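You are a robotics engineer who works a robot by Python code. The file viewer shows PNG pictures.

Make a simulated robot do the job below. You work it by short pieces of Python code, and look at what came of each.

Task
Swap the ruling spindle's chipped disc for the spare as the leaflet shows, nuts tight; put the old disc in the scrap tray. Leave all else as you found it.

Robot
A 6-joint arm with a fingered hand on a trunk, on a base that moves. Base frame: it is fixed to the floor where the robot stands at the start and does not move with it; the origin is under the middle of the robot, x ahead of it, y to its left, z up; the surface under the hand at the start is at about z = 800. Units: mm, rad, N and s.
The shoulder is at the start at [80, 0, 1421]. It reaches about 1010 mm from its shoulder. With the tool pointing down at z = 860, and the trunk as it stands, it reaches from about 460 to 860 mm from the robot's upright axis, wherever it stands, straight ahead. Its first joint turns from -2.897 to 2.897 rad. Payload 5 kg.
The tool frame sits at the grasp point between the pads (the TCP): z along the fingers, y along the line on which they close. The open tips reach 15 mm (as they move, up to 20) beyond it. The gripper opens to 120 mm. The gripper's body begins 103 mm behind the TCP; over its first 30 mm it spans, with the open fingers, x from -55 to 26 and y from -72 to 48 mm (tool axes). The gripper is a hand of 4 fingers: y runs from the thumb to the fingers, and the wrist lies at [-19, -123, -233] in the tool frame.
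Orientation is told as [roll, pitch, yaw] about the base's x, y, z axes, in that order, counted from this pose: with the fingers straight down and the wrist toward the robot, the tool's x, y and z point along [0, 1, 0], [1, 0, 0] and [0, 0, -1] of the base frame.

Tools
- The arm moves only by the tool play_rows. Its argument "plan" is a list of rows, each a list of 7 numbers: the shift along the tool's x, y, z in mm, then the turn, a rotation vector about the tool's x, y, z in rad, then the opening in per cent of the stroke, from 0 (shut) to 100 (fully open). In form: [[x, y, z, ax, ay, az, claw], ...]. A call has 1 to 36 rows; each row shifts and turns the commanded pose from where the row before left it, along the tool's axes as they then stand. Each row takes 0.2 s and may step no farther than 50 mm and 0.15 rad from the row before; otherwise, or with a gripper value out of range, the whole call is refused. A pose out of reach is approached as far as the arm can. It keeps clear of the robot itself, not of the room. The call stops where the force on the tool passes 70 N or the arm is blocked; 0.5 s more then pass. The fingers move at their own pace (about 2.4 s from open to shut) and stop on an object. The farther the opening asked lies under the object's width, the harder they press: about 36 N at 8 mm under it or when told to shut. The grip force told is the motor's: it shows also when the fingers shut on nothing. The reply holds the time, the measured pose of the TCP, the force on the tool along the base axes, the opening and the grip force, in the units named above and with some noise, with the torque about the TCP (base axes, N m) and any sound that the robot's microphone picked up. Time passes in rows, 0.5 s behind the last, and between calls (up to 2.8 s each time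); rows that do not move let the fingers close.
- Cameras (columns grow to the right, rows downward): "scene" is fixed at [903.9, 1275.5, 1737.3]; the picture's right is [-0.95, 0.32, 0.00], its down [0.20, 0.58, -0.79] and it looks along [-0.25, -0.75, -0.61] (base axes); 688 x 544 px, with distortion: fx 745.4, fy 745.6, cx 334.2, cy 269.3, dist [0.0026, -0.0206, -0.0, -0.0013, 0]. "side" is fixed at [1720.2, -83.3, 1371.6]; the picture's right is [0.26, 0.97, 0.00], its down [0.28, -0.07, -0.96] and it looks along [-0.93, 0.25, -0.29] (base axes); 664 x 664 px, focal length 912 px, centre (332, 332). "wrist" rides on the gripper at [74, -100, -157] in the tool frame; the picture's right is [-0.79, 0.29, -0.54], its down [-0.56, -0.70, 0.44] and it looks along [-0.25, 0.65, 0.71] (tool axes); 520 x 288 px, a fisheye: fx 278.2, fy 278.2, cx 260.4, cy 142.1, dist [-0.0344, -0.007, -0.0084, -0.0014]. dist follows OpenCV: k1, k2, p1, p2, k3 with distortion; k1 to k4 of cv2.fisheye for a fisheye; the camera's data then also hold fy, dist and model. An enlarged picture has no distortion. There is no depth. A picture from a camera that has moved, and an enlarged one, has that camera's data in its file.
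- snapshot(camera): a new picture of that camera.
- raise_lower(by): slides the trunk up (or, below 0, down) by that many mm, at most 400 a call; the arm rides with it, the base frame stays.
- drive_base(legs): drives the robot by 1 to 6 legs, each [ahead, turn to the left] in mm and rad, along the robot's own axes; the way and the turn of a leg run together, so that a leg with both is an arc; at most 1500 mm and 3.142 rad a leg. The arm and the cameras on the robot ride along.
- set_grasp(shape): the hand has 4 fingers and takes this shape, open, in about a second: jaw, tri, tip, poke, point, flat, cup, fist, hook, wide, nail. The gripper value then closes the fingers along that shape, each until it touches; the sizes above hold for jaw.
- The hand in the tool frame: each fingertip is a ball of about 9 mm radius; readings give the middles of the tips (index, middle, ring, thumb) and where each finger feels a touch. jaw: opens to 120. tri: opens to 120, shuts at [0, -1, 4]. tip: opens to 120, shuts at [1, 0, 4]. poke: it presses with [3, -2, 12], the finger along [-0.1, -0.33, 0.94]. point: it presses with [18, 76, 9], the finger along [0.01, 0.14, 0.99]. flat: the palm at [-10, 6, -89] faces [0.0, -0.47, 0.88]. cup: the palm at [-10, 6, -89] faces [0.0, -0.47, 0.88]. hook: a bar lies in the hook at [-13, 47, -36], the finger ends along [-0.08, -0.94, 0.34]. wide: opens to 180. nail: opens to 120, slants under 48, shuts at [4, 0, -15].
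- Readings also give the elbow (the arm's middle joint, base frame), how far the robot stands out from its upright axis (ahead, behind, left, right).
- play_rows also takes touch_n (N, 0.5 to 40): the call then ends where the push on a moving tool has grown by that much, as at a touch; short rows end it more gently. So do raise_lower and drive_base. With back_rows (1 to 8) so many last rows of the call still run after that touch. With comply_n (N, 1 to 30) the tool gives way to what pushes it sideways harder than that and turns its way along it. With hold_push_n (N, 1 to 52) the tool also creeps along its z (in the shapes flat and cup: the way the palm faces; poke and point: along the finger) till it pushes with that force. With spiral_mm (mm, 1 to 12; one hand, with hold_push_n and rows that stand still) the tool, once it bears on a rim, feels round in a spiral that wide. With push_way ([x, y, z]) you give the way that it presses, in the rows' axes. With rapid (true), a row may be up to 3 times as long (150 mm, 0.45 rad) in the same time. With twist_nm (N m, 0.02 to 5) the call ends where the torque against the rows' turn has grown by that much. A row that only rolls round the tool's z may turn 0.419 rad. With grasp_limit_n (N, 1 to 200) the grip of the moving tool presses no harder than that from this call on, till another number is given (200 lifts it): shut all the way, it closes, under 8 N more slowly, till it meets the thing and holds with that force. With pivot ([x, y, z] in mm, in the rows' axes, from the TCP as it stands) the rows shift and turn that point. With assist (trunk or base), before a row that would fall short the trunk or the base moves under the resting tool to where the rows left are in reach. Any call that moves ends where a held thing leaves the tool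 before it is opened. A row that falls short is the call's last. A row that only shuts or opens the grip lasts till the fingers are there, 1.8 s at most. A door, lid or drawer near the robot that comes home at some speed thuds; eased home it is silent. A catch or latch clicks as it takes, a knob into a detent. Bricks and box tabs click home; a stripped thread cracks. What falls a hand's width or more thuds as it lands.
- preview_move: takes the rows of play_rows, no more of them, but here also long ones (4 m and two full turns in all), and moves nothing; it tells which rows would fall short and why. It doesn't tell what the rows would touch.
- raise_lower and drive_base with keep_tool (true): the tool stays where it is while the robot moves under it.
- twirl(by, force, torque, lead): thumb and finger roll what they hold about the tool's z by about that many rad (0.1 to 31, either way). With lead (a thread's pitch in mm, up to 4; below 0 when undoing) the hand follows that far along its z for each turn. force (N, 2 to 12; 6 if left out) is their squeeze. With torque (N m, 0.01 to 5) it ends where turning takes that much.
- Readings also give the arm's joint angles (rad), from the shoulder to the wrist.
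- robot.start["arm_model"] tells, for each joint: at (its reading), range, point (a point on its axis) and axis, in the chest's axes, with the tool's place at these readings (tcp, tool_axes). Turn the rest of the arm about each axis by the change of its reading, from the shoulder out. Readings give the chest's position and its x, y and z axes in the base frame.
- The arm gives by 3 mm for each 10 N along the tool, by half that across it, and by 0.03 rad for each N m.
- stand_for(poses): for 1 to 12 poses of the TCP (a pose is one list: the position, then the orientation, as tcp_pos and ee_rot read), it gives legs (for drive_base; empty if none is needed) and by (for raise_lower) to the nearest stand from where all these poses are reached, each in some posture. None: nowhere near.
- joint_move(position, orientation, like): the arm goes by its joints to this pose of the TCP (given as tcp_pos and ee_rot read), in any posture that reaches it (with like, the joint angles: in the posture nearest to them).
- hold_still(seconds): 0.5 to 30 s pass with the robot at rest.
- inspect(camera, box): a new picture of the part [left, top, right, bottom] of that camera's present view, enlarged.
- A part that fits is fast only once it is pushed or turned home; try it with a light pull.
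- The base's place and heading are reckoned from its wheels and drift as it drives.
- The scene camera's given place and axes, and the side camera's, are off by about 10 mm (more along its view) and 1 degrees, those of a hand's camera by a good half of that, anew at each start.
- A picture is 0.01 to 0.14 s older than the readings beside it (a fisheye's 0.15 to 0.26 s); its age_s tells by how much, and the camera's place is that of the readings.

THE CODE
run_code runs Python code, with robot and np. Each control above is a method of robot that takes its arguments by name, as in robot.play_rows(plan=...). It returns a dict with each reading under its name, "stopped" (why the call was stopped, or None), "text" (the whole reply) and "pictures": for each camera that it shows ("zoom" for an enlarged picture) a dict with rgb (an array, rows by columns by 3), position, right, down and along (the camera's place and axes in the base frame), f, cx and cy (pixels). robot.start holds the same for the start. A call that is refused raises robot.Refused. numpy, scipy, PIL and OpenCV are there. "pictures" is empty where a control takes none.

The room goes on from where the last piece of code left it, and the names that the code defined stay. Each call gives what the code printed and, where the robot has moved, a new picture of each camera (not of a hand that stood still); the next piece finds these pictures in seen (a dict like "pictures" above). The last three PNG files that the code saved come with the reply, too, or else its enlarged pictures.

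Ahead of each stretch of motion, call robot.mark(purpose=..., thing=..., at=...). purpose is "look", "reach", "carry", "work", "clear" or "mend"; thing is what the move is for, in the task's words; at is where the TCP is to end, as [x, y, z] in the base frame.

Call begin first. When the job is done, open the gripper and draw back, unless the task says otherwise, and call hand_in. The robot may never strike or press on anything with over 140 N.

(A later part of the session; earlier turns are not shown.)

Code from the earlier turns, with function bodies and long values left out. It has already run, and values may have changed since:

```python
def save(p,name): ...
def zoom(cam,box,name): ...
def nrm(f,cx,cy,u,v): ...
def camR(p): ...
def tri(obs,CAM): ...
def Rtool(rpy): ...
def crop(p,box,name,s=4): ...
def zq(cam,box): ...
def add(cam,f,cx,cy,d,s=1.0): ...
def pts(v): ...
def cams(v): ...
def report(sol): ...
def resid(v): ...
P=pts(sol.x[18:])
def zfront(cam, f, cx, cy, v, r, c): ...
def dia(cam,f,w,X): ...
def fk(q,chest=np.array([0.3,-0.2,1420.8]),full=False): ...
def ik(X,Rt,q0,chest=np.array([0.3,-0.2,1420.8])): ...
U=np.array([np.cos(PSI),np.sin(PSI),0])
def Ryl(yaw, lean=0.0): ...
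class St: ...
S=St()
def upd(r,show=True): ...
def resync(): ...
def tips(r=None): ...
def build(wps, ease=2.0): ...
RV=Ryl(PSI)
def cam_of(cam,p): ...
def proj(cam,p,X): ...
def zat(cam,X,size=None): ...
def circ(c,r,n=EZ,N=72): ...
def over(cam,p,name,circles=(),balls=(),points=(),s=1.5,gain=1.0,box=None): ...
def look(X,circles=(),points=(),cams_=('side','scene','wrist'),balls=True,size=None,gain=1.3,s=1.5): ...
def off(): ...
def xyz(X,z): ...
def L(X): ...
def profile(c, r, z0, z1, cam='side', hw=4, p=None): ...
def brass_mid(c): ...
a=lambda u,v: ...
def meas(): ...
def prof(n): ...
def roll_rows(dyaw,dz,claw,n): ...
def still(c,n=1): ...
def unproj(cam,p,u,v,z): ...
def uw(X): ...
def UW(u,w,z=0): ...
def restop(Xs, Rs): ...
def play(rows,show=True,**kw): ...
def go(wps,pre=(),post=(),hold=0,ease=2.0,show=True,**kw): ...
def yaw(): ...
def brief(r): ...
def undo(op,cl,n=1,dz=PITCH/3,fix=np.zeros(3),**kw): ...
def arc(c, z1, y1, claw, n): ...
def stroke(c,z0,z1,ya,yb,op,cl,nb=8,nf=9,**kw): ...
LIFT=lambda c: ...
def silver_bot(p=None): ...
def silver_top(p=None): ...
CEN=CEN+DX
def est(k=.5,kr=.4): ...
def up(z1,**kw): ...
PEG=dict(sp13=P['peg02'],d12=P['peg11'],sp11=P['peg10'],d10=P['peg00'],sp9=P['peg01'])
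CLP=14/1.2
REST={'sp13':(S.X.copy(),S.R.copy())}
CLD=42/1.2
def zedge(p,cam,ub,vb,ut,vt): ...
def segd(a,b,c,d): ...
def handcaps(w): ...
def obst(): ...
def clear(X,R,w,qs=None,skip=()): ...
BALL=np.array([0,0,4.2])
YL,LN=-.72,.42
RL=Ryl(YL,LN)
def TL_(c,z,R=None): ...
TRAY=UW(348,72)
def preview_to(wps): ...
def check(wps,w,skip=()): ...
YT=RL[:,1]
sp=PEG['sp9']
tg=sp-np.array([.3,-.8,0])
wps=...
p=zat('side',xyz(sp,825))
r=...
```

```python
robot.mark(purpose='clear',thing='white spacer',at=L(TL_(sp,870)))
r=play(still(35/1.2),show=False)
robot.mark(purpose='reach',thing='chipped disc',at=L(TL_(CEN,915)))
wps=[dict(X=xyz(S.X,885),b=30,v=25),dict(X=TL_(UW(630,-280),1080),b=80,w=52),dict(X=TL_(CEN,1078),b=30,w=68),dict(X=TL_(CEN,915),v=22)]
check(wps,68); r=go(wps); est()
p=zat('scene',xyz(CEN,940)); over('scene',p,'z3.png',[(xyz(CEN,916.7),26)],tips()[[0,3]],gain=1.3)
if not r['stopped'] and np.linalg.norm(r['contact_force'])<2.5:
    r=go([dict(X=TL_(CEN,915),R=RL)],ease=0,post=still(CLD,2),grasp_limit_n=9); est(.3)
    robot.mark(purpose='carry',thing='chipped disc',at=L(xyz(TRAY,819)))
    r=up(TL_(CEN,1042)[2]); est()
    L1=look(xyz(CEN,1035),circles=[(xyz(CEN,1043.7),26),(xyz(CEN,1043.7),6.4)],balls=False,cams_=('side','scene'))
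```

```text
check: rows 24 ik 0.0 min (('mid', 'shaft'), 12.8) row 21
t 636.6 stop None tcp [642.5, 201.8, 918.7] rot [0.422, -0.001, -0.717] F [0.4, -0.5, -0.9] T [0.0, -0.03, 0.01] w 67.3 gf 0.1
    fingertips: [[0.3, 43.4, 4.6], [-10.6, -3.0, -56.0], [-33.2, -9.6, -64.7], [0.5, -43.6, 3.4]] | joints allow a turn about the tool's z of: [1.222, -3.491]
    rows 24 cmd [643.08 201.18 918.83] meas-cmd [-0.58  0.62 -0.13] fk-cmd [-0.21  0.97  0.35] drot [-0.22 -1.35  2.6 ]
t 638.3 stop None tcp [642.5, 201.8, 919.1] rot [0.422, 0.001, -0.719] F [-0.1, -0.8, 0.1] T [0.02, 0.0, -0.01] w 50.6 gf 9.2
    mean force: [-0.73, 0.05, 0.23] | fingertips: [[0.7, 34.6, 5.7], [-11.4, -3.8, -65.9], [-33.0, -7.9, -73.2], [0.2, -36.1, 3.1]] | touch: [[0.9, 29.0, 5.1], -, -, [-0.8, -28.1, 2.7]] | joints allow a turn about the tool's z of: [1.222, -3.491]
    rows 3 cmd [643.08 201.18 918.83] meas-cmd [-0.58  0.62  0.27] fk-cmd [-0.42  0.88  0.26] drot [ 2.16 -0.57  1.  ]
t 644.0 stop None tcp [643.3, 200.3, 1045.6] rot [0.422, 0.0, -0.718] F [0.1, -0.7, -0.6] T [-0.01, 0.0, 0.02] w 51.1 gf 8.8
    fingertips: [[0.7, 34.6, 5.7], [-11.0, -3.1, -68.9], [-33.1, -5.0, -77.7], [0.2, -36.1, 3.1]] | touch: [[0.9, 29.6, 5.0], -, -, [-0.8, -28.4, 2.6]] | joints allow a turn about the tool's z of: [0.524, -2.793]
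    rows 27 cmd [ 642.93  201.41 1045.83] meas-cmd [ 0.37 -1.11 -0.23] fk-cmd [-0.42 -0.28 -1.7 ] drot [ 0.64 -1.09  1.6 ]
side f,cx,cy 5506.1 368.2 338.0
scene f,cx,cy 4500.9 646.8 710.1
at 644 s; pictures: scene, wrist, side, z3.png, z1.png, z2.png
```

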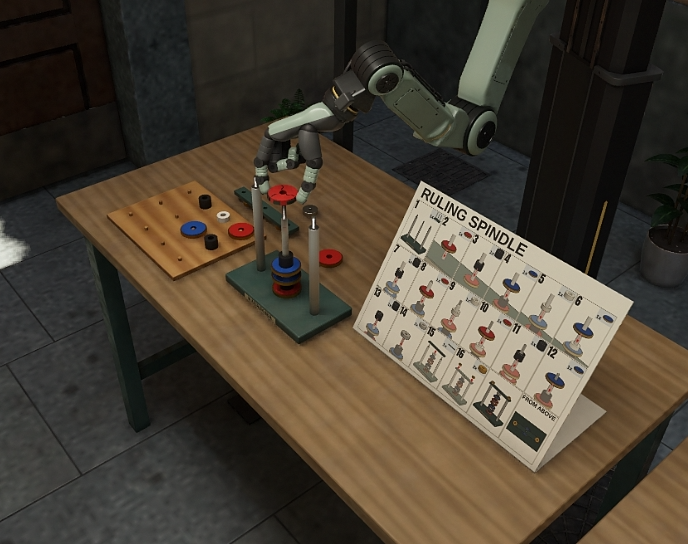

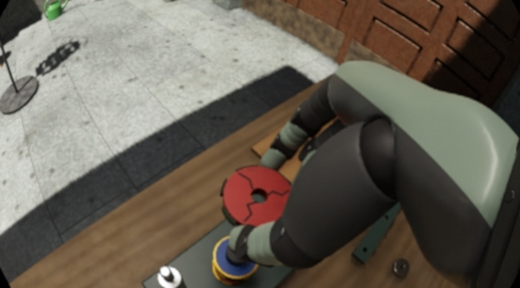

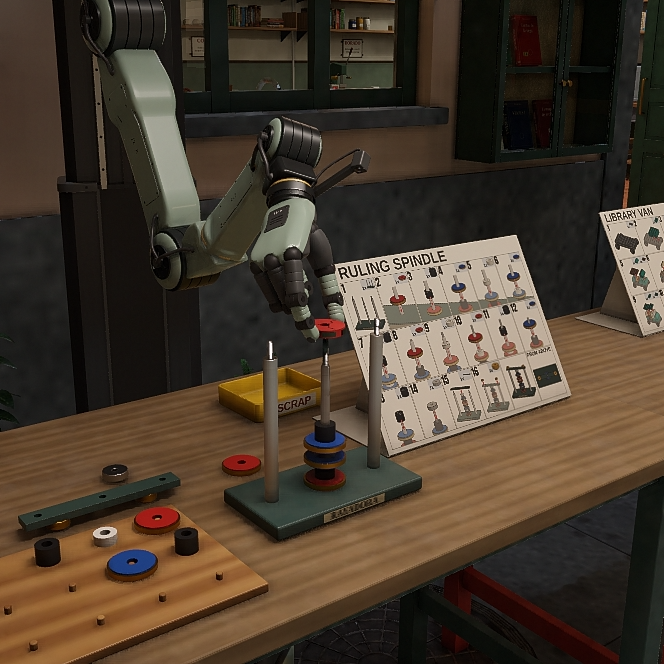

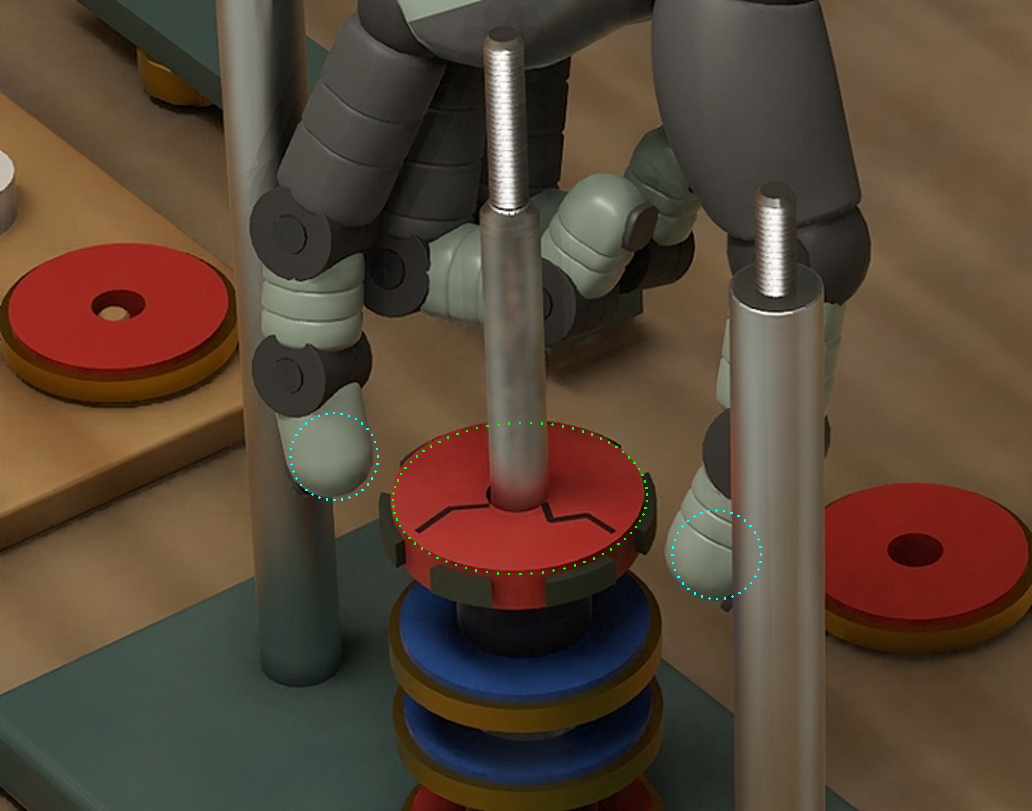

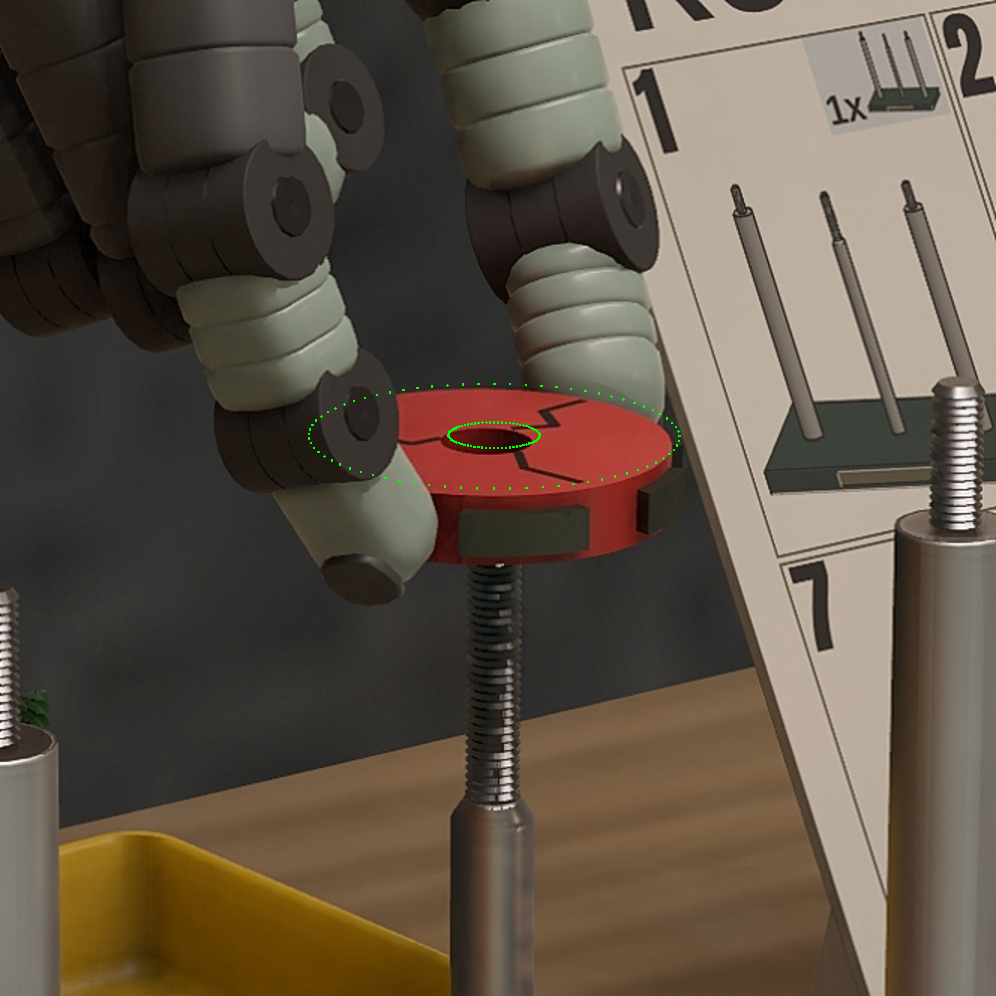

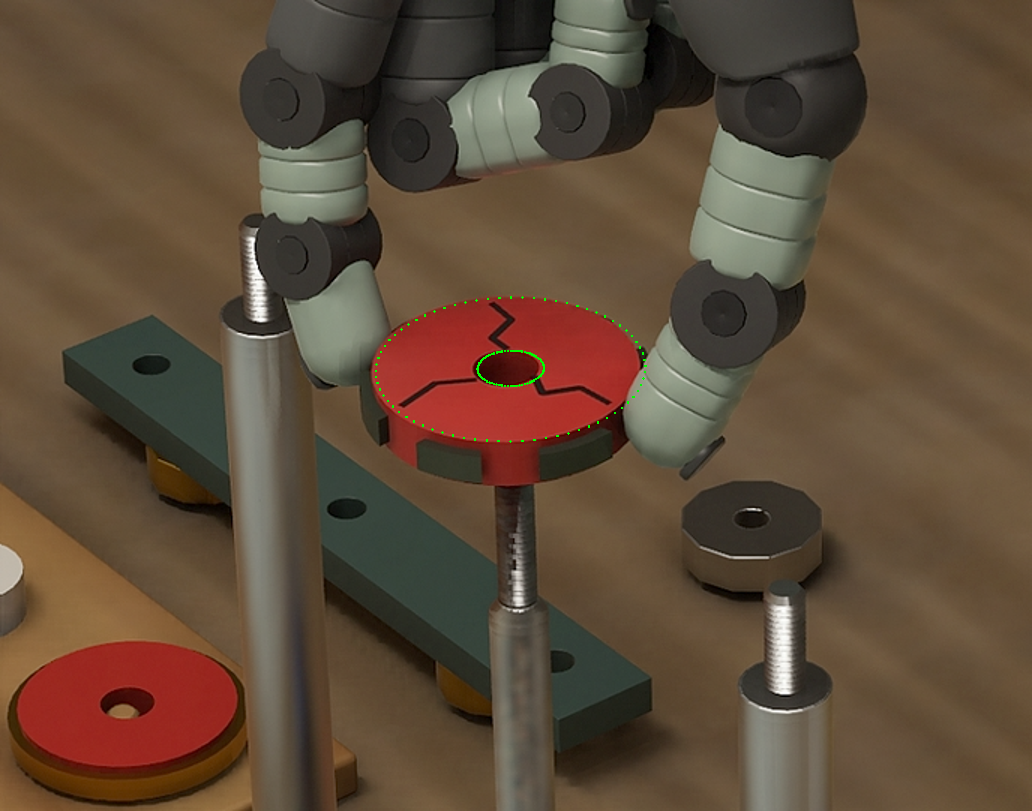

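```python
_ob=obst
def obst():
    c=[UW(406,11,830),UW(406,158,830),UW(280,158,830),UW(280,11,830)]
    return _ob()+[('tray',c[i],c[(i+1)%4],2.5) for i in range(4)]
for yw in (1.2,1.35,1.5):
    for u in (328,335,342):
        R=Ryl(yw,LN); X=TL_(UW(u,82),816,R); e,d,q=clear(X,R,64,qs=np.array([-.15,-.2,0,2,.7,-1.6,-.8])); print(yw,u,e,d[:3],q,fk(q,full=True)[2][3])
TRAY=UW(333,82); RT=Ryl(1.3,LN)
wps=[dict(X=TL_(CEN,1066),b=12,v=14),dict(X=TL_(UW(540,-90),1050),R=Ryl(-.1,LN),b=50),dict(X=TL_(UW(440,-50),930),R=Ryl(.9,LN),b=50),dict(X=TL_(TRAY,880,RT),R=RT,b=40),dict(X=TL_(TRAY,826,RT),v=16)]
check(wps,53); print(preview_to(wps))
```

```text
1.2 328 0.0 [(('thumb', 'tray'), 4.4), (('ring', 'tray'), 11.5), (('mid', 'tray'), 21.7)] [-0.17 -0.3   0.    2.    0.75 -1.63 -0.82] [  -1.61  -13.89 1020.48]
1.2 335 0.0 [(('ring', 'tray'), 5.7), (('thumb', 'tray'), 10.9), (('mid', 'tray'), 15.6)] [-0.17 -0.28  0.    1.98  0.75 -1.63 -0.81] [   5.22  -13.18 1019.12]
1.2 342 0.0 [(('ring', 'tray'), 0.9), (('mid', 'tray'), 9.9), (('thumb', 'tray'), 13.2)] [-0.18 -0.27  0.    1.97  0.75 -1.63 -0.8 ] [  12.06  -12.38 1017.88]
1.35 328 0.0 [(('thumb', 'tray'), 9.5), (('ring', 'tray'), 10.0), (('mid', 'tray'), 23.0)] [-0.19 -0.24  0.    1.95  0.76 -1.73 -0.9 ] [  22.62  -11.33 1016.2 ]
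1.35 335 0.0 [(('ring', 'tray'), 4.3), (('thumb', 'tray'), 9.5), (('mid', 'tray'), 16.8)] [-0.2  -0.22  0.    1.93  0.76 -1.73 -0.89] [  29.44  -10.25 1015.26]
1.35 342 0.0 [(('ring', 'tray'), -0.1), (('thumb', 'tray'), 9.5), (('mid', 'tray'), 11.1)] [-0.2  -0.2   0.    1.92  0.76 -1.73 -0.89] [  36.25   -9.1  1014.44]
1.5 328 0.0 [(('thumb', 'tray'), 6.9), (('ring', 'tray'), 9.6), (('idx', 'tray'), 19.0)] [-0.22 -0.18  0.    1.9   0.76 -1.81 -0.98] [  45.73   -8.04 1013.5 ]
1.5 335 0.0 [(('ring', 'tray'), 4.0), (('thumb', 'tray'), 6.9), (('mid', 'tray'), 19.0)] [-0.23 -0.16  0.    1.88  0.76 -1.81 -0.97] [  52.51   -6.6  1012.96]
1.5 342 0.0 [(('ring', 'tray'), -0.3), (('thumb', 'tray'), 6.9), (('mid', 'tray'), 13.0)] [-0.23 -0.15  0.    1.87  0.76 -1.81 -0.97] [  59.28   -5.1  1012.53]
check: rows 26 ik 0.0 min (('ring', 'tray'), 13.5) row 25
every row is in reach
fingertips at the last pose, as now bent (base frame): [[288.0, 235.0, 825.0], [316.0, 187.0, 888.0], [338.0, 179.0, 887.0], [269.0, 166.0, 827.0]]
at 644 s; pictures: scene, wrist, side
```

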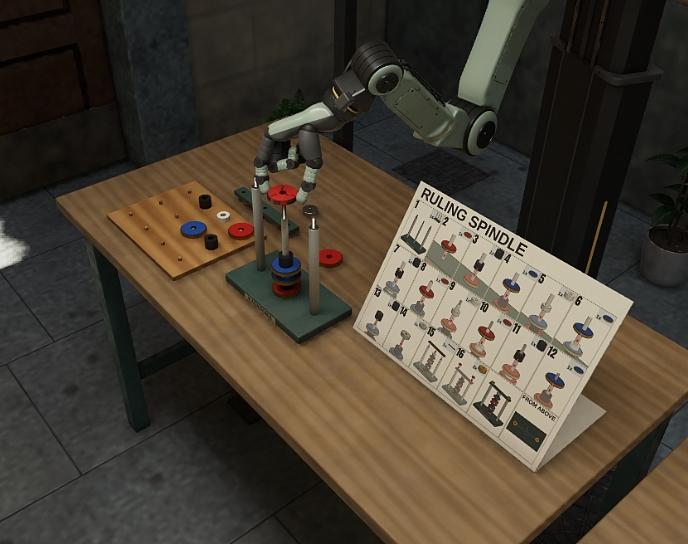

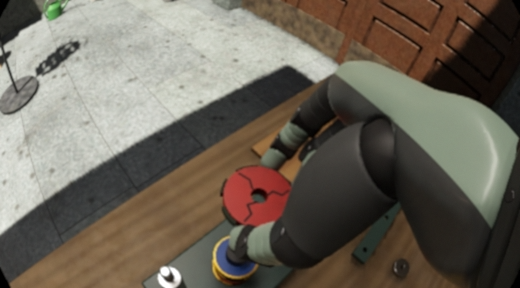

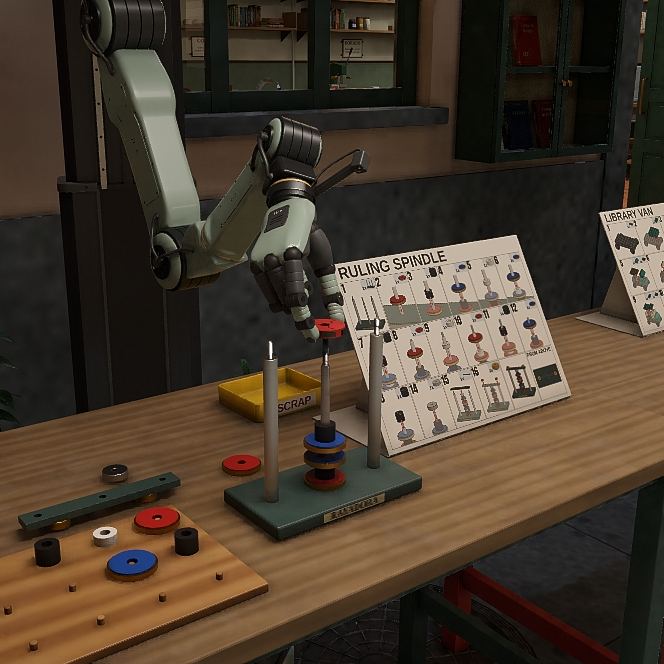

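```python
TRAY=UW(330,87); RT=Ryl(1.35,LN)
wps=[dict(X=TL_(CEN,1066),b=12,v=14),dict(X=TL_(UW(540,-90),1050),R=Ryl(-.1,LN),b=50),dict(X=TL_(UW(440,-50),930),R=Ryl(.95,LN),b=50),dict(X=TL_(TRAY,880,RT),R=RT,b=40),dict(X=TL_(TRAY,830,RT),v=16)]
t=preview_to(wps); print(t)
if t.startswith('every'):
    r=go(wps); est()
    L1=look(xyz(TRAY,830),circles=[(xyz(TRAY,832),26)],points=[UW(406,11,832),UW(406,158,832),UW(280,158,832),UW(280,11,832)],cams_=('side','wrist'),size=170)
```

```text
every row is in reach
fingertips at the last pose, as now bent (base frame): [[281.0, 239.0, 829.0], [312.0, 193.0, 892.0], [334.0, 186.0, 891.0], [266.0, 169.0, 831.0]]
t 649.6 stop None tcp [274.2, 204.3, 834.2] rot [0.422, 0.001, 1.349] F [0.0, -0.2, -0.5] T [-0.01, 0.01, 0.0] w 50.8 gf 9.0
    fingertips: [[0.7, 34.6, 5.7], [-11.0, -3.1, -68.9], [-33.1, -5.0, -77.7], [0.2, -36.1, 3.1]] | touch: [[1.0, 28.6, 4.1], -, -, [-1.6, -28.5, 3.3]] | joints allow a turn about the tool's z of: [0.175, -0.524]
    rows 26 cmd [275.25 203.64 833.83] meas-cmd [-1.05  0.66  0.37] fk-cmd [-0.28  1.38 -0.25] drot [-0.54  2.17 -1.  ]
side f,cx,cy 3562.8 574.2 128.9
wrist f,cx,cy 737.2 274.3 86.6
at 650 s; pictures: scene, wrist, side, z1.png, z2.png
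```

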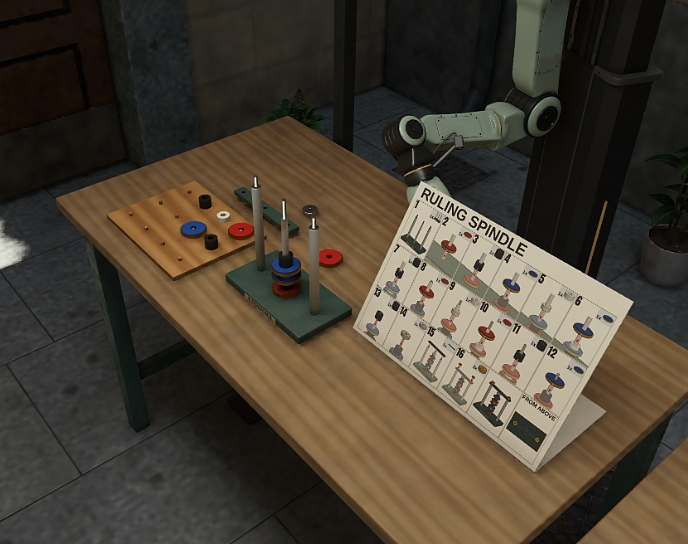

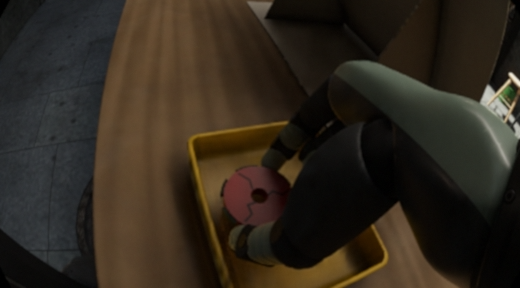

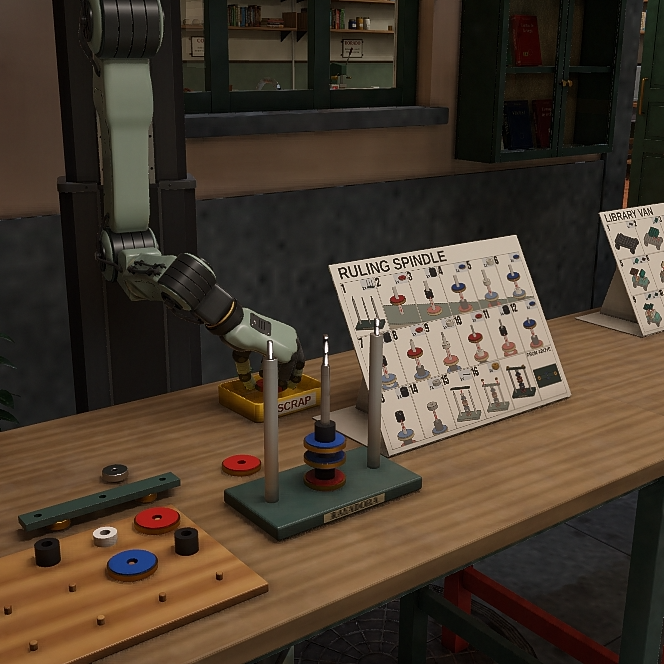

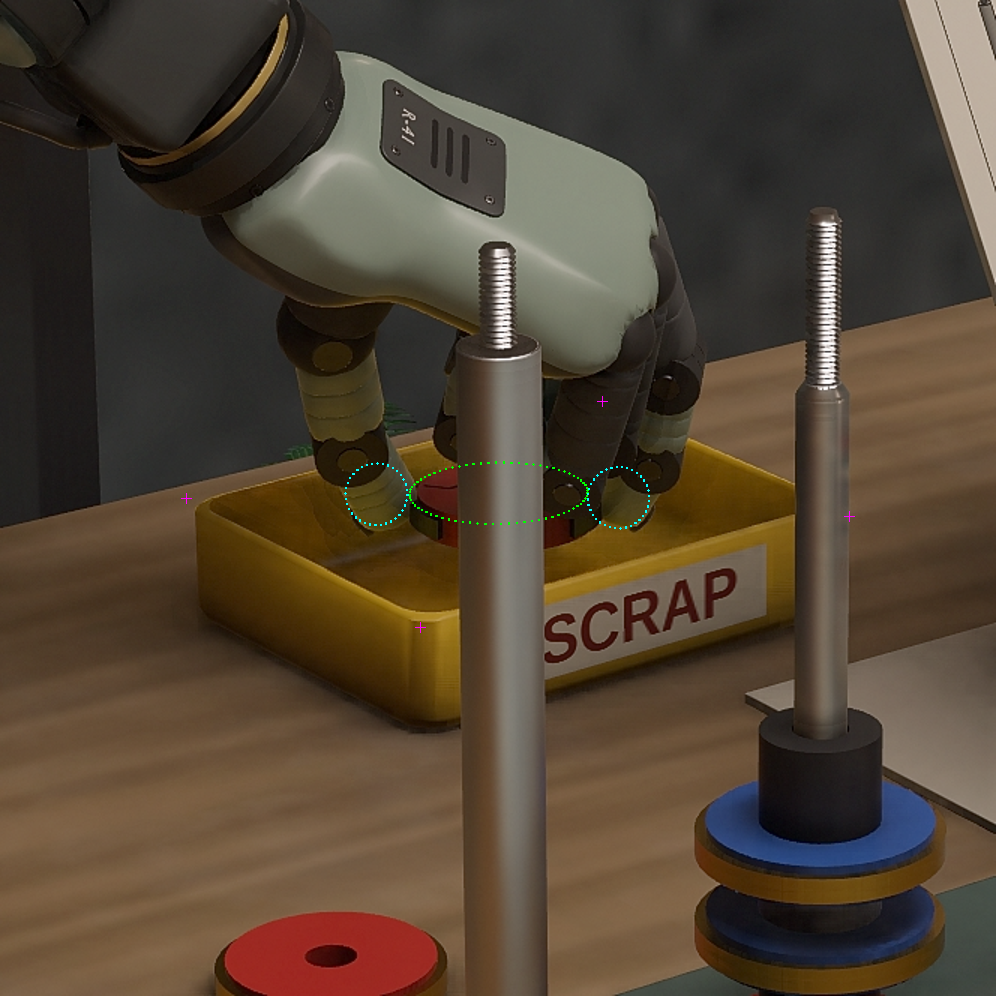

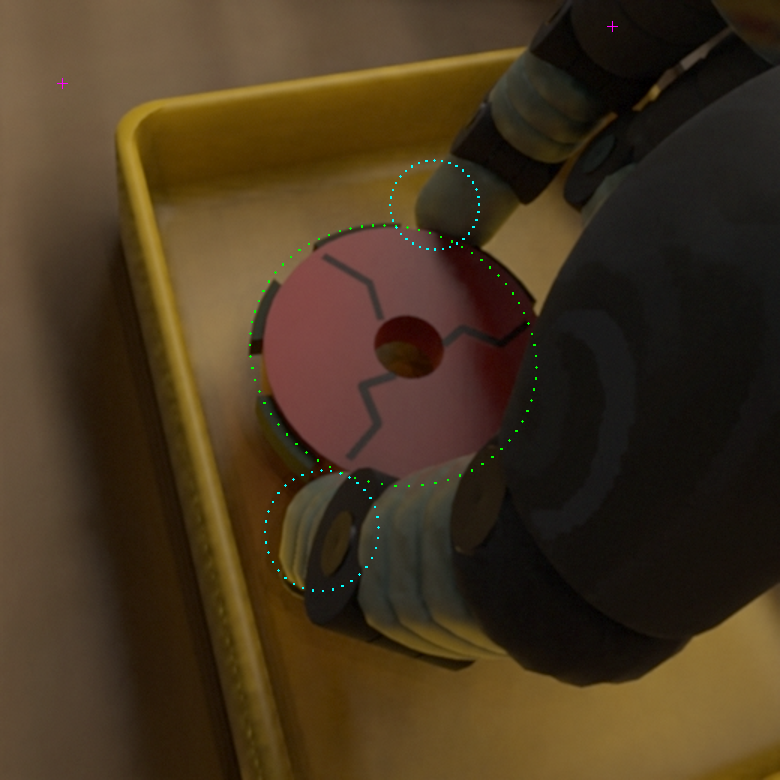

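```python
r=go([dict(X=TL_(UW(331.5,86),815,RT),v=4)],ease=0,touch_n=1.5); print('ball z',(S.X+S.R@BALL)[2])
robot.mark(purpose='clear',thing='chipped disc',at=L(TL_(TRAY,880,RT)))
r=play(still(60/1.2))
SP=P['spare'].copy()
L1=look(SP,circles=[(SP,26),(SP,6.4)],cams_=('side','scene'),balls=False)
```

```text
t 651.1 stop stopped in row 4: the force on the tool changed by as much as was asked; the commanded pose now lies on the row's line, as far along as the tool got tcp [277.9, 204.5, 821.3] rot [0.42, 0.003, 1.349] F [0.4, 0.6, 0.9] T [-0.01, 0.04, 0.04] w 51.0 gf 9.3
    fingertips: [[0.7, 34.6, 5.7], [-11.0, -3.1, -68.9], [-33.1, -5.0, -77.7], [-0.4, -34.1, 3.1]] | touch: [[1.2, 28.8, 5.3], -, -, [-2.4, -29.4, 3.3]] | joints allow a turn about the tool's z of: [0.175, -0.524] | stopped in row 4: the force on the tool changed by as much as was asked; the commanded pose now lies on the row's line, as far along as the tool got
    rows 4 cmd [276.7  203.41 821.09] meas-cmd [1.2  1.09 0.21] fk-cmd [ 0.02  0.96 -0.15] drot [-2.71 -0.21 -0.6 ]
ball z 817.2555536189254
t 652.4 stop None tcp [277.8, 204.6, 821.2] rot [0.42, 0.001, 1.349] F [0.4, -0.2, 0.1] T [-0.02, 0.02, -0.01] w 60.9 gf 0.1
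    mean force: [0.06, 0.24, 0.58] | fingertips: [[-0.6, 39.4, 5.3], [-11.0, -3.1, -68.9], [-33.1, -5.0, -77.7], [0.0, -40.9, 3.1]] | touch: [-, -, -, [-7.1, -45.7, 13.1]] | joints allow a turn about the tool's z of: [0.175, -0.524]
    rows 1 cmd [276.7  203.41 821.09] meas-cmd [1.1  1.19 0.11] fk-cmd [ 0.64  1.11 -0.51] drot [-0.76 -0.65 -0.6 ]
side f,cx,cy 5506.1 881.3 -452.7
scene f,cx,cy 4500.9 375.2 353.9
at 652 s; pictures: scene, wrist, side, z1.png, z2.png
```

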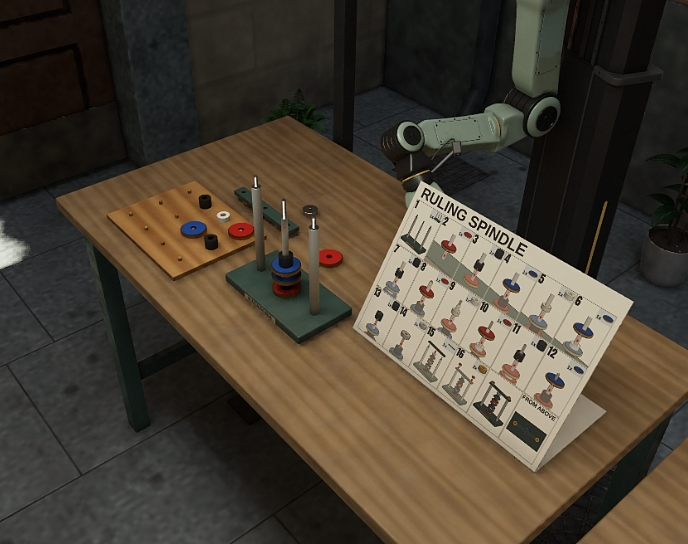

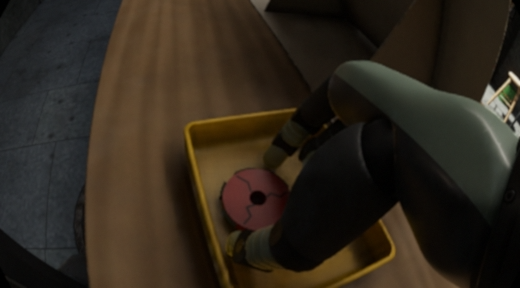

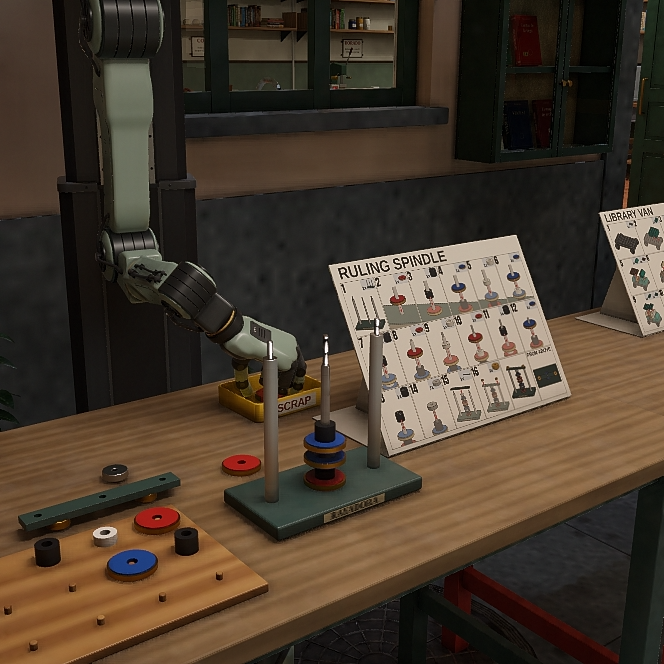

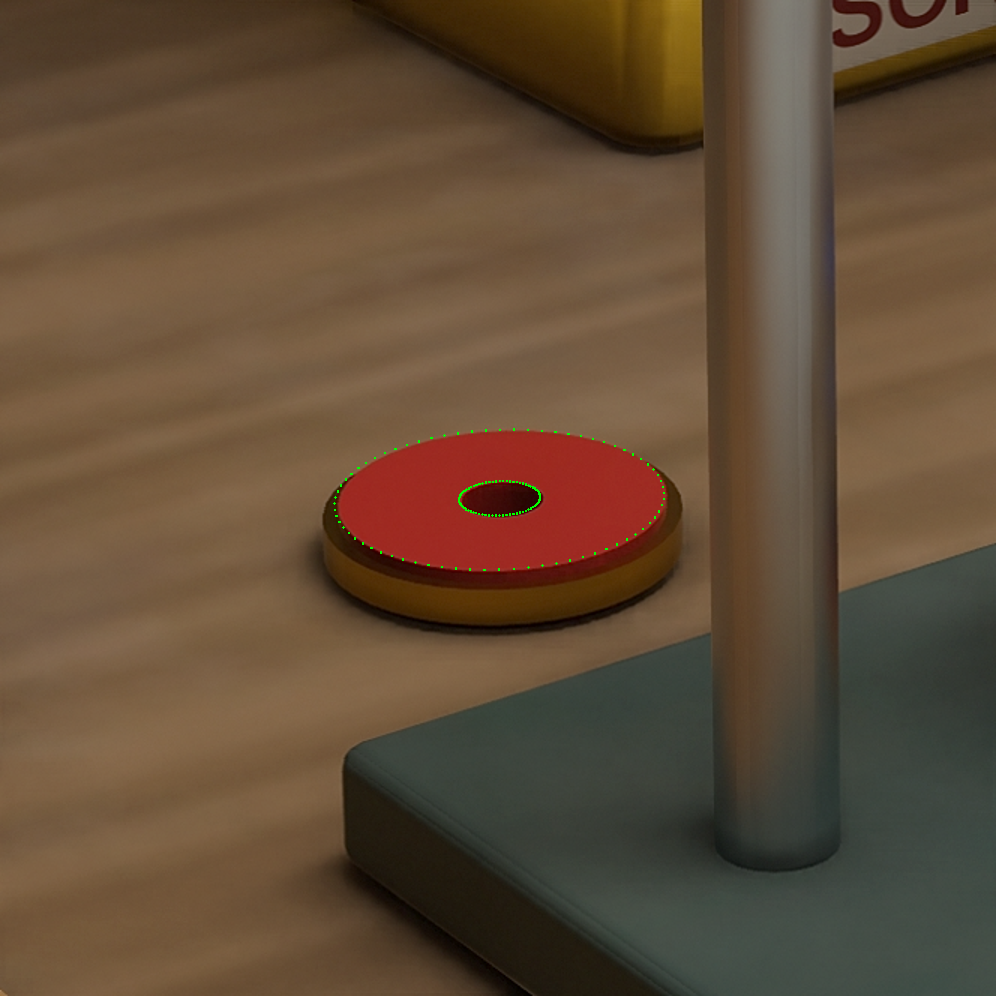

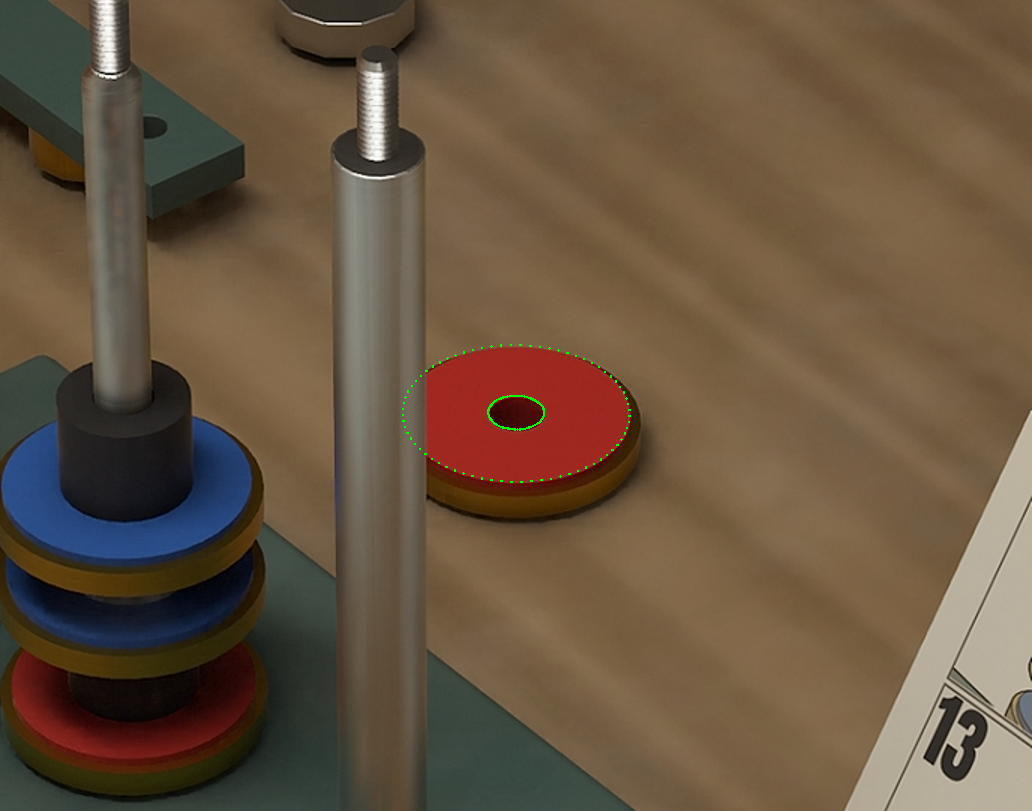

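```python
wps=[dict(X=xyz(S.X,885),b=30,v=20),dict(X=UW(450,-40,915),R=Ryl(.8,.2),b=50),dict(X=xyz(SP,868),R=RV)]
check(wps,60); t=preview_to(wps); print(t)
robot.mark(purpose='reach',thing='spare disc',at=L(xyz(SP,815)))
r=go(wps); est()
r=upd(robot.set_grasp(shape='tri')); S.open=100; est()
tg=SP-.6*U
r=go([dict(X=xyz(tg,822),w=67,R=RV)]); est()
r=go([dict(X=xyz(tg,811),v=2.5)],ease=0,touch_n=2)
L1=look(SP,circles=[(SP,26),(SP,6.4)],cams_=('side','wrist'))
p=zat('side',xyz(TRAY,820),150); over('side',p,'z3.png',gain=1.3,s=1)
```

```text
check: rows 14 ik 0.0 min (('ring', 'tray'), 11.2) row 0
every row is in reach
fingertips at the last pose, as now bent (base frame): [[565.0, 123.0, 863.0], [530.0, 97.0, 937.0], [537.0, 76.0, 945.0], [491.0, 93.0, 865.0]]
t 655.7 stop None tcp [528.3, 110.0, 868.9] rot [0.004, -0.003, 0.381] F [0.1, -0.1, -0.7] T [-0.02, 0.01, -0.01] w 60.0 gf 0.0
    fingertips: [[-0.6, 39.4, 5.3], [-11.1, -4.7, -55.9], [-32.2, -7.5, -64.3], [-0.1, -39.8, 2.8]] | joints allow a turn about the tool's z of: [1.745, -1.571]
    rows 14 cmd [528.73 109.16 868.  ] meas-cmd [-0.43  0.84  0.9 ] fk-cmd [-0.53  0.64 -0.24] drot [ 4.83 -1.29 -1.99]
t 656.6 stop None tcp [528.1, 110.2, 868.5] rot [0.004, -0.005, 0.382] F [0.3, -0.3, 0.4] T [-0.03, 0.0, 0.0] w 110.5 gf 0.1
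    fingertips: [[10.5, 68.3, 4.5], [-10.5, 62.2, 5.6], [-32.2, -7.5, -64.3], [-0.8, -68.8, 2.4]]
t 658.7 stop None tcp [528.9, 107.1, 821.5] rot [-0.004, 0.006, 0.383] F [0.3, 0.3, 0.4] T [-0.03, -0.02, 0.0] w 66.4 gf 0.0
    fingertips: [[11.4, 42.8, 4.7], [-12.3, 42.0, 4.4], [-32.1, -8.3, -67.4], [0.0, -42.5, 3.0]] | joints allow a turn about the tool's z of: [1.92, -1.745]
    rows 8 cmd [528.17 108.93 822.  ] meas-cmd [ 0.73 -1.83 -0.5 ] fk-cmd [-0.18  0.42 -0.87] drot [-5.95  4.07  0.01]
t 660.2 stop stopped in row 5: the force on the tool changed by as much as was asked; the commanded pose now lies on the row's line, as far along as the tool got tcp [528.8, 108.2, 814.9] rot [-0.004, 0.004, 0.383] F [0.3, -0.3, 0.6] T [0.03, -0.02, 0.0] w 66.4 gf 0.0
    fingertips: [[11.4, 41.8, 5.0], [-12.1, 43.1, 3.5], [-33.3, -8.9, -65.9], [-0.4, -42.5, 2.9]] | joints allow a turn about the tool's z of: [1.92, -1.92] | stopped in row 5: the force on the tool changed by as much as was asked; the commanded pose now lies on the row's line, as far along as the tool got
    rows 5 cmd [528.22 108.8  815.  ] meas-cmd [ 0.58 -0.6  -0.1 ] fk-cmd [-0.31  0.65  0.07] drot [-2.82  0.59  0.01]
side f,cx,cy 5506.1 881.3 -452.7
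wrist f,cx,cy 1011.7 270.0 38.1
at 660 s; pictures: scene, wrist, side, z1.png, z2.png, z3.png
```

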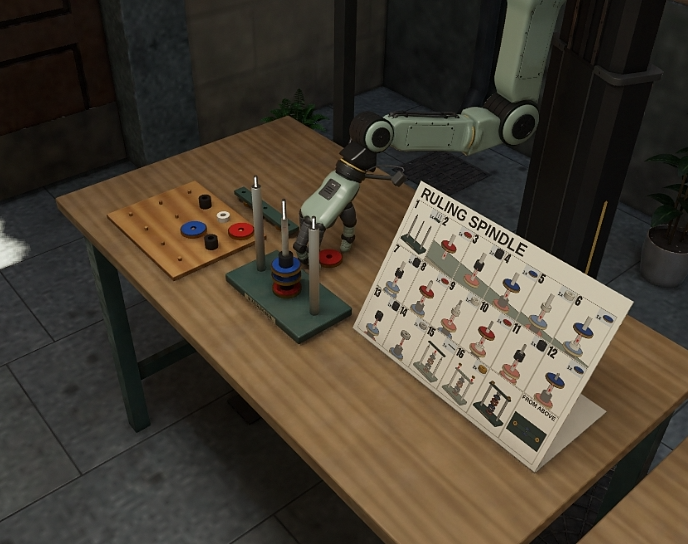

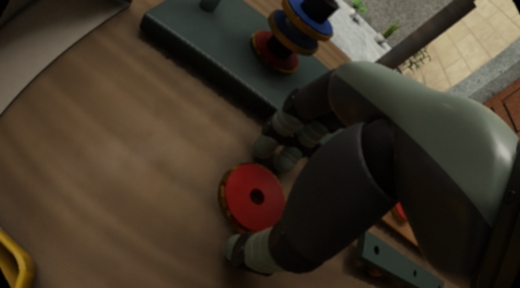

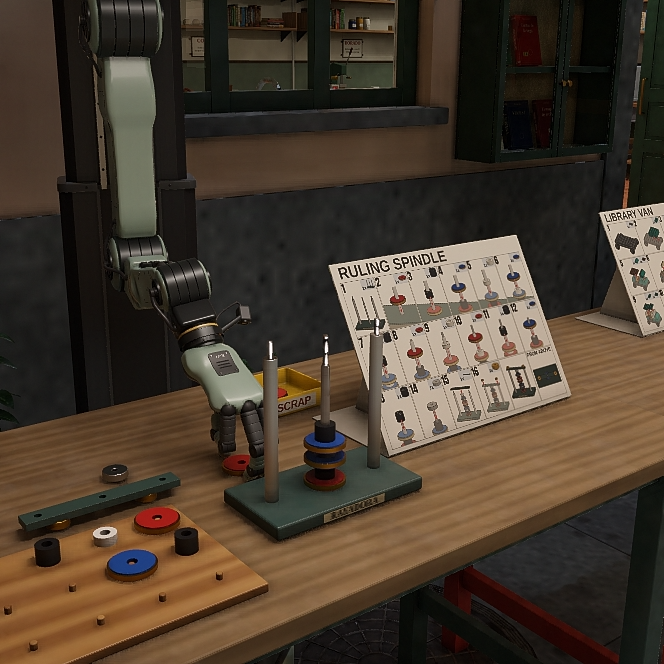

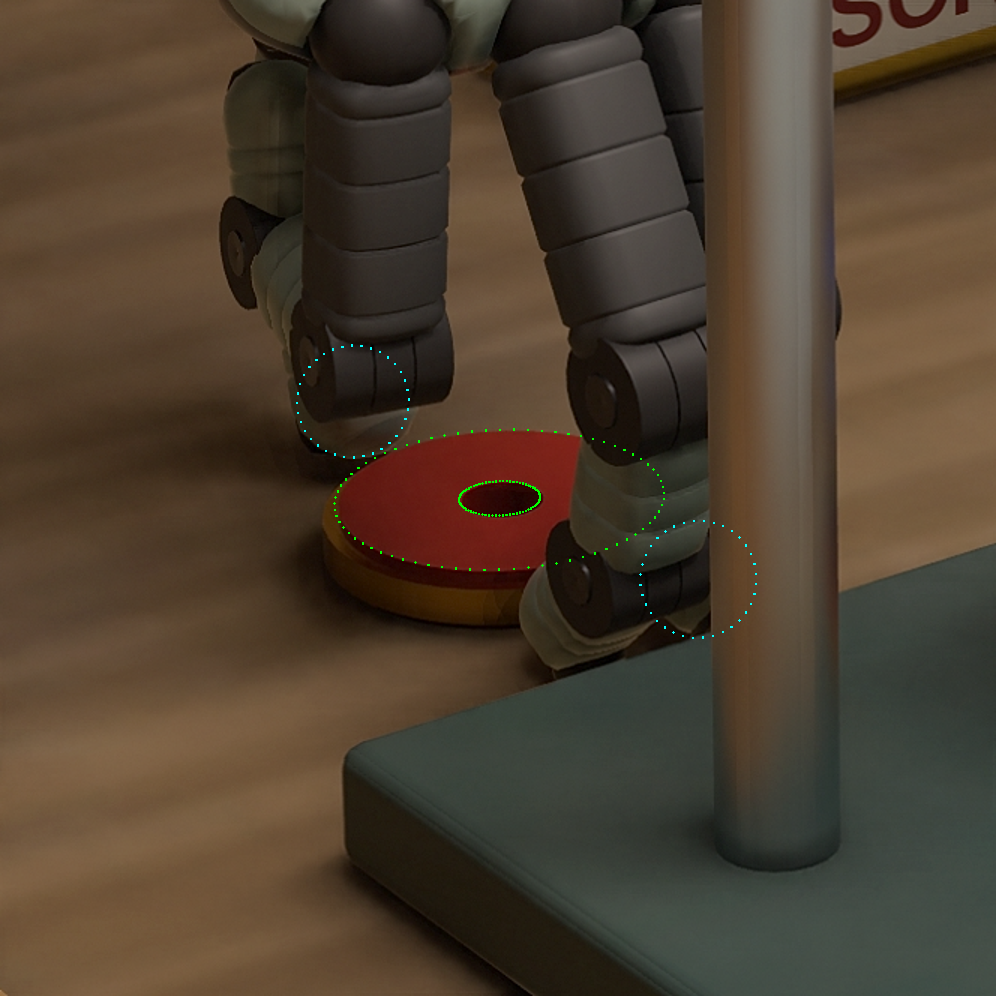

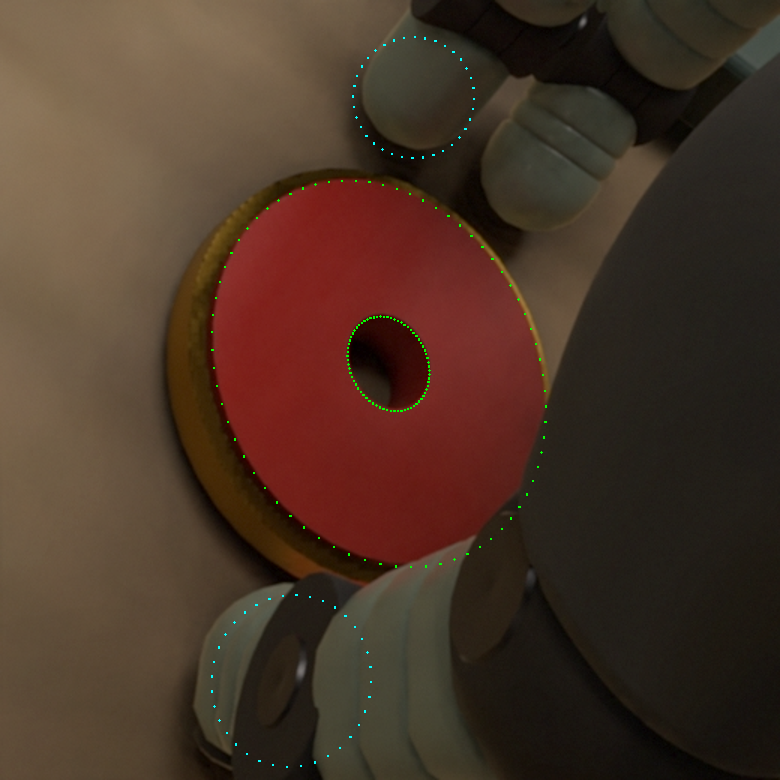

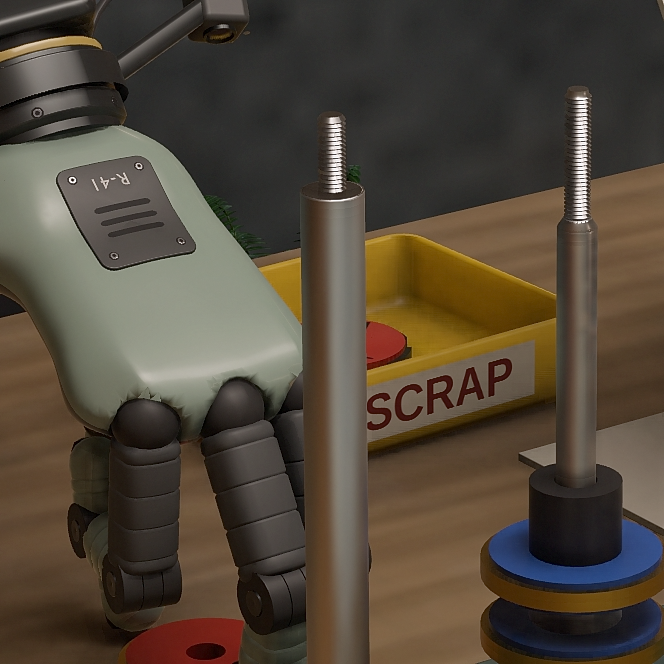

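```python
r=play(still(CLD,2),grasp_limit_n=8)
robot.mark(purpose='carry',thing='spare disc',at=L(xyz(CEN,943)))
r=go([dict(X=xyz(S.X,835),v=8)],ease=1.5)
L1=look(S.X,circles=[(xyz(SP,S.X[2]-4.3),26),(xyz(SP,S.X[2]-4.3),6.4)],cams_=('side','wrist'),balls=False)
```

```text
t 661.7 stop None tcp [529.0, 108.2, 815.3] rot [-0.004, 0.004, 0.383] F [0.0, 0.0, 1.0] T [0.01, 0.02, -0.03] w 49.5 gf 8.2
    mean force: [0.2, 0.0, 0.98] | fingertips: [[11.5, 34.0, 5.3], [-12.4, 34.3, 4.3], [-32.8, -6.7, -75.0], [0.5, -34.9, 4.3]] | touch: [[11.0, 29.0, 7.1], [-10.5, 26.6, 4.5], -, [0.8, -26.9, 5.7]] | joints allow a turn about the tool's z of: [1.92, -1.92]
    rows 2 cmd [528.22 108.8  815.  ] meas-cmd [ 0.78 -0.6   0.3 ] fk-cmd [0.41 0.77 0.76] drot [-2.82  0.59  0.01]
t 663.2 stop None tcp [527.9, 109.1, 835.2] rot [-0.004, 0.006, 0.383] F [-1.2, -0.7, -0.9] T [-0.01, 0.02, 0.0] w 49.0 gf 8.0
    fingertips: [[11.5, 34.0, 5.3], [-12.4, 34.3, 4.3], [-34.1, -5.0, -76.9], [0.5, -34.9, 4.3]] | touch: [[9.9, 26.3, 5.1], [-10.7, 26.9, 4.9], -, [1.0, -27.2, 6.1]] | joints allow a turn about the tool's z of: [1.92, -1.745]
    rows 5 cmd [528.22 108.8  835.  ] meas-cmd [-0.32  0.3   0.2 ] fk-cmd [-0.33  0.65  0.34] drot [-3.57  2.44  0.01]
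side f,cx,cy 5506.1 881.3 -356.1
wrist f,cx,cy 1011.7 253.1 38.4
at 663 s; pictures: scene, wrist, side, z1.png, z2.png
```

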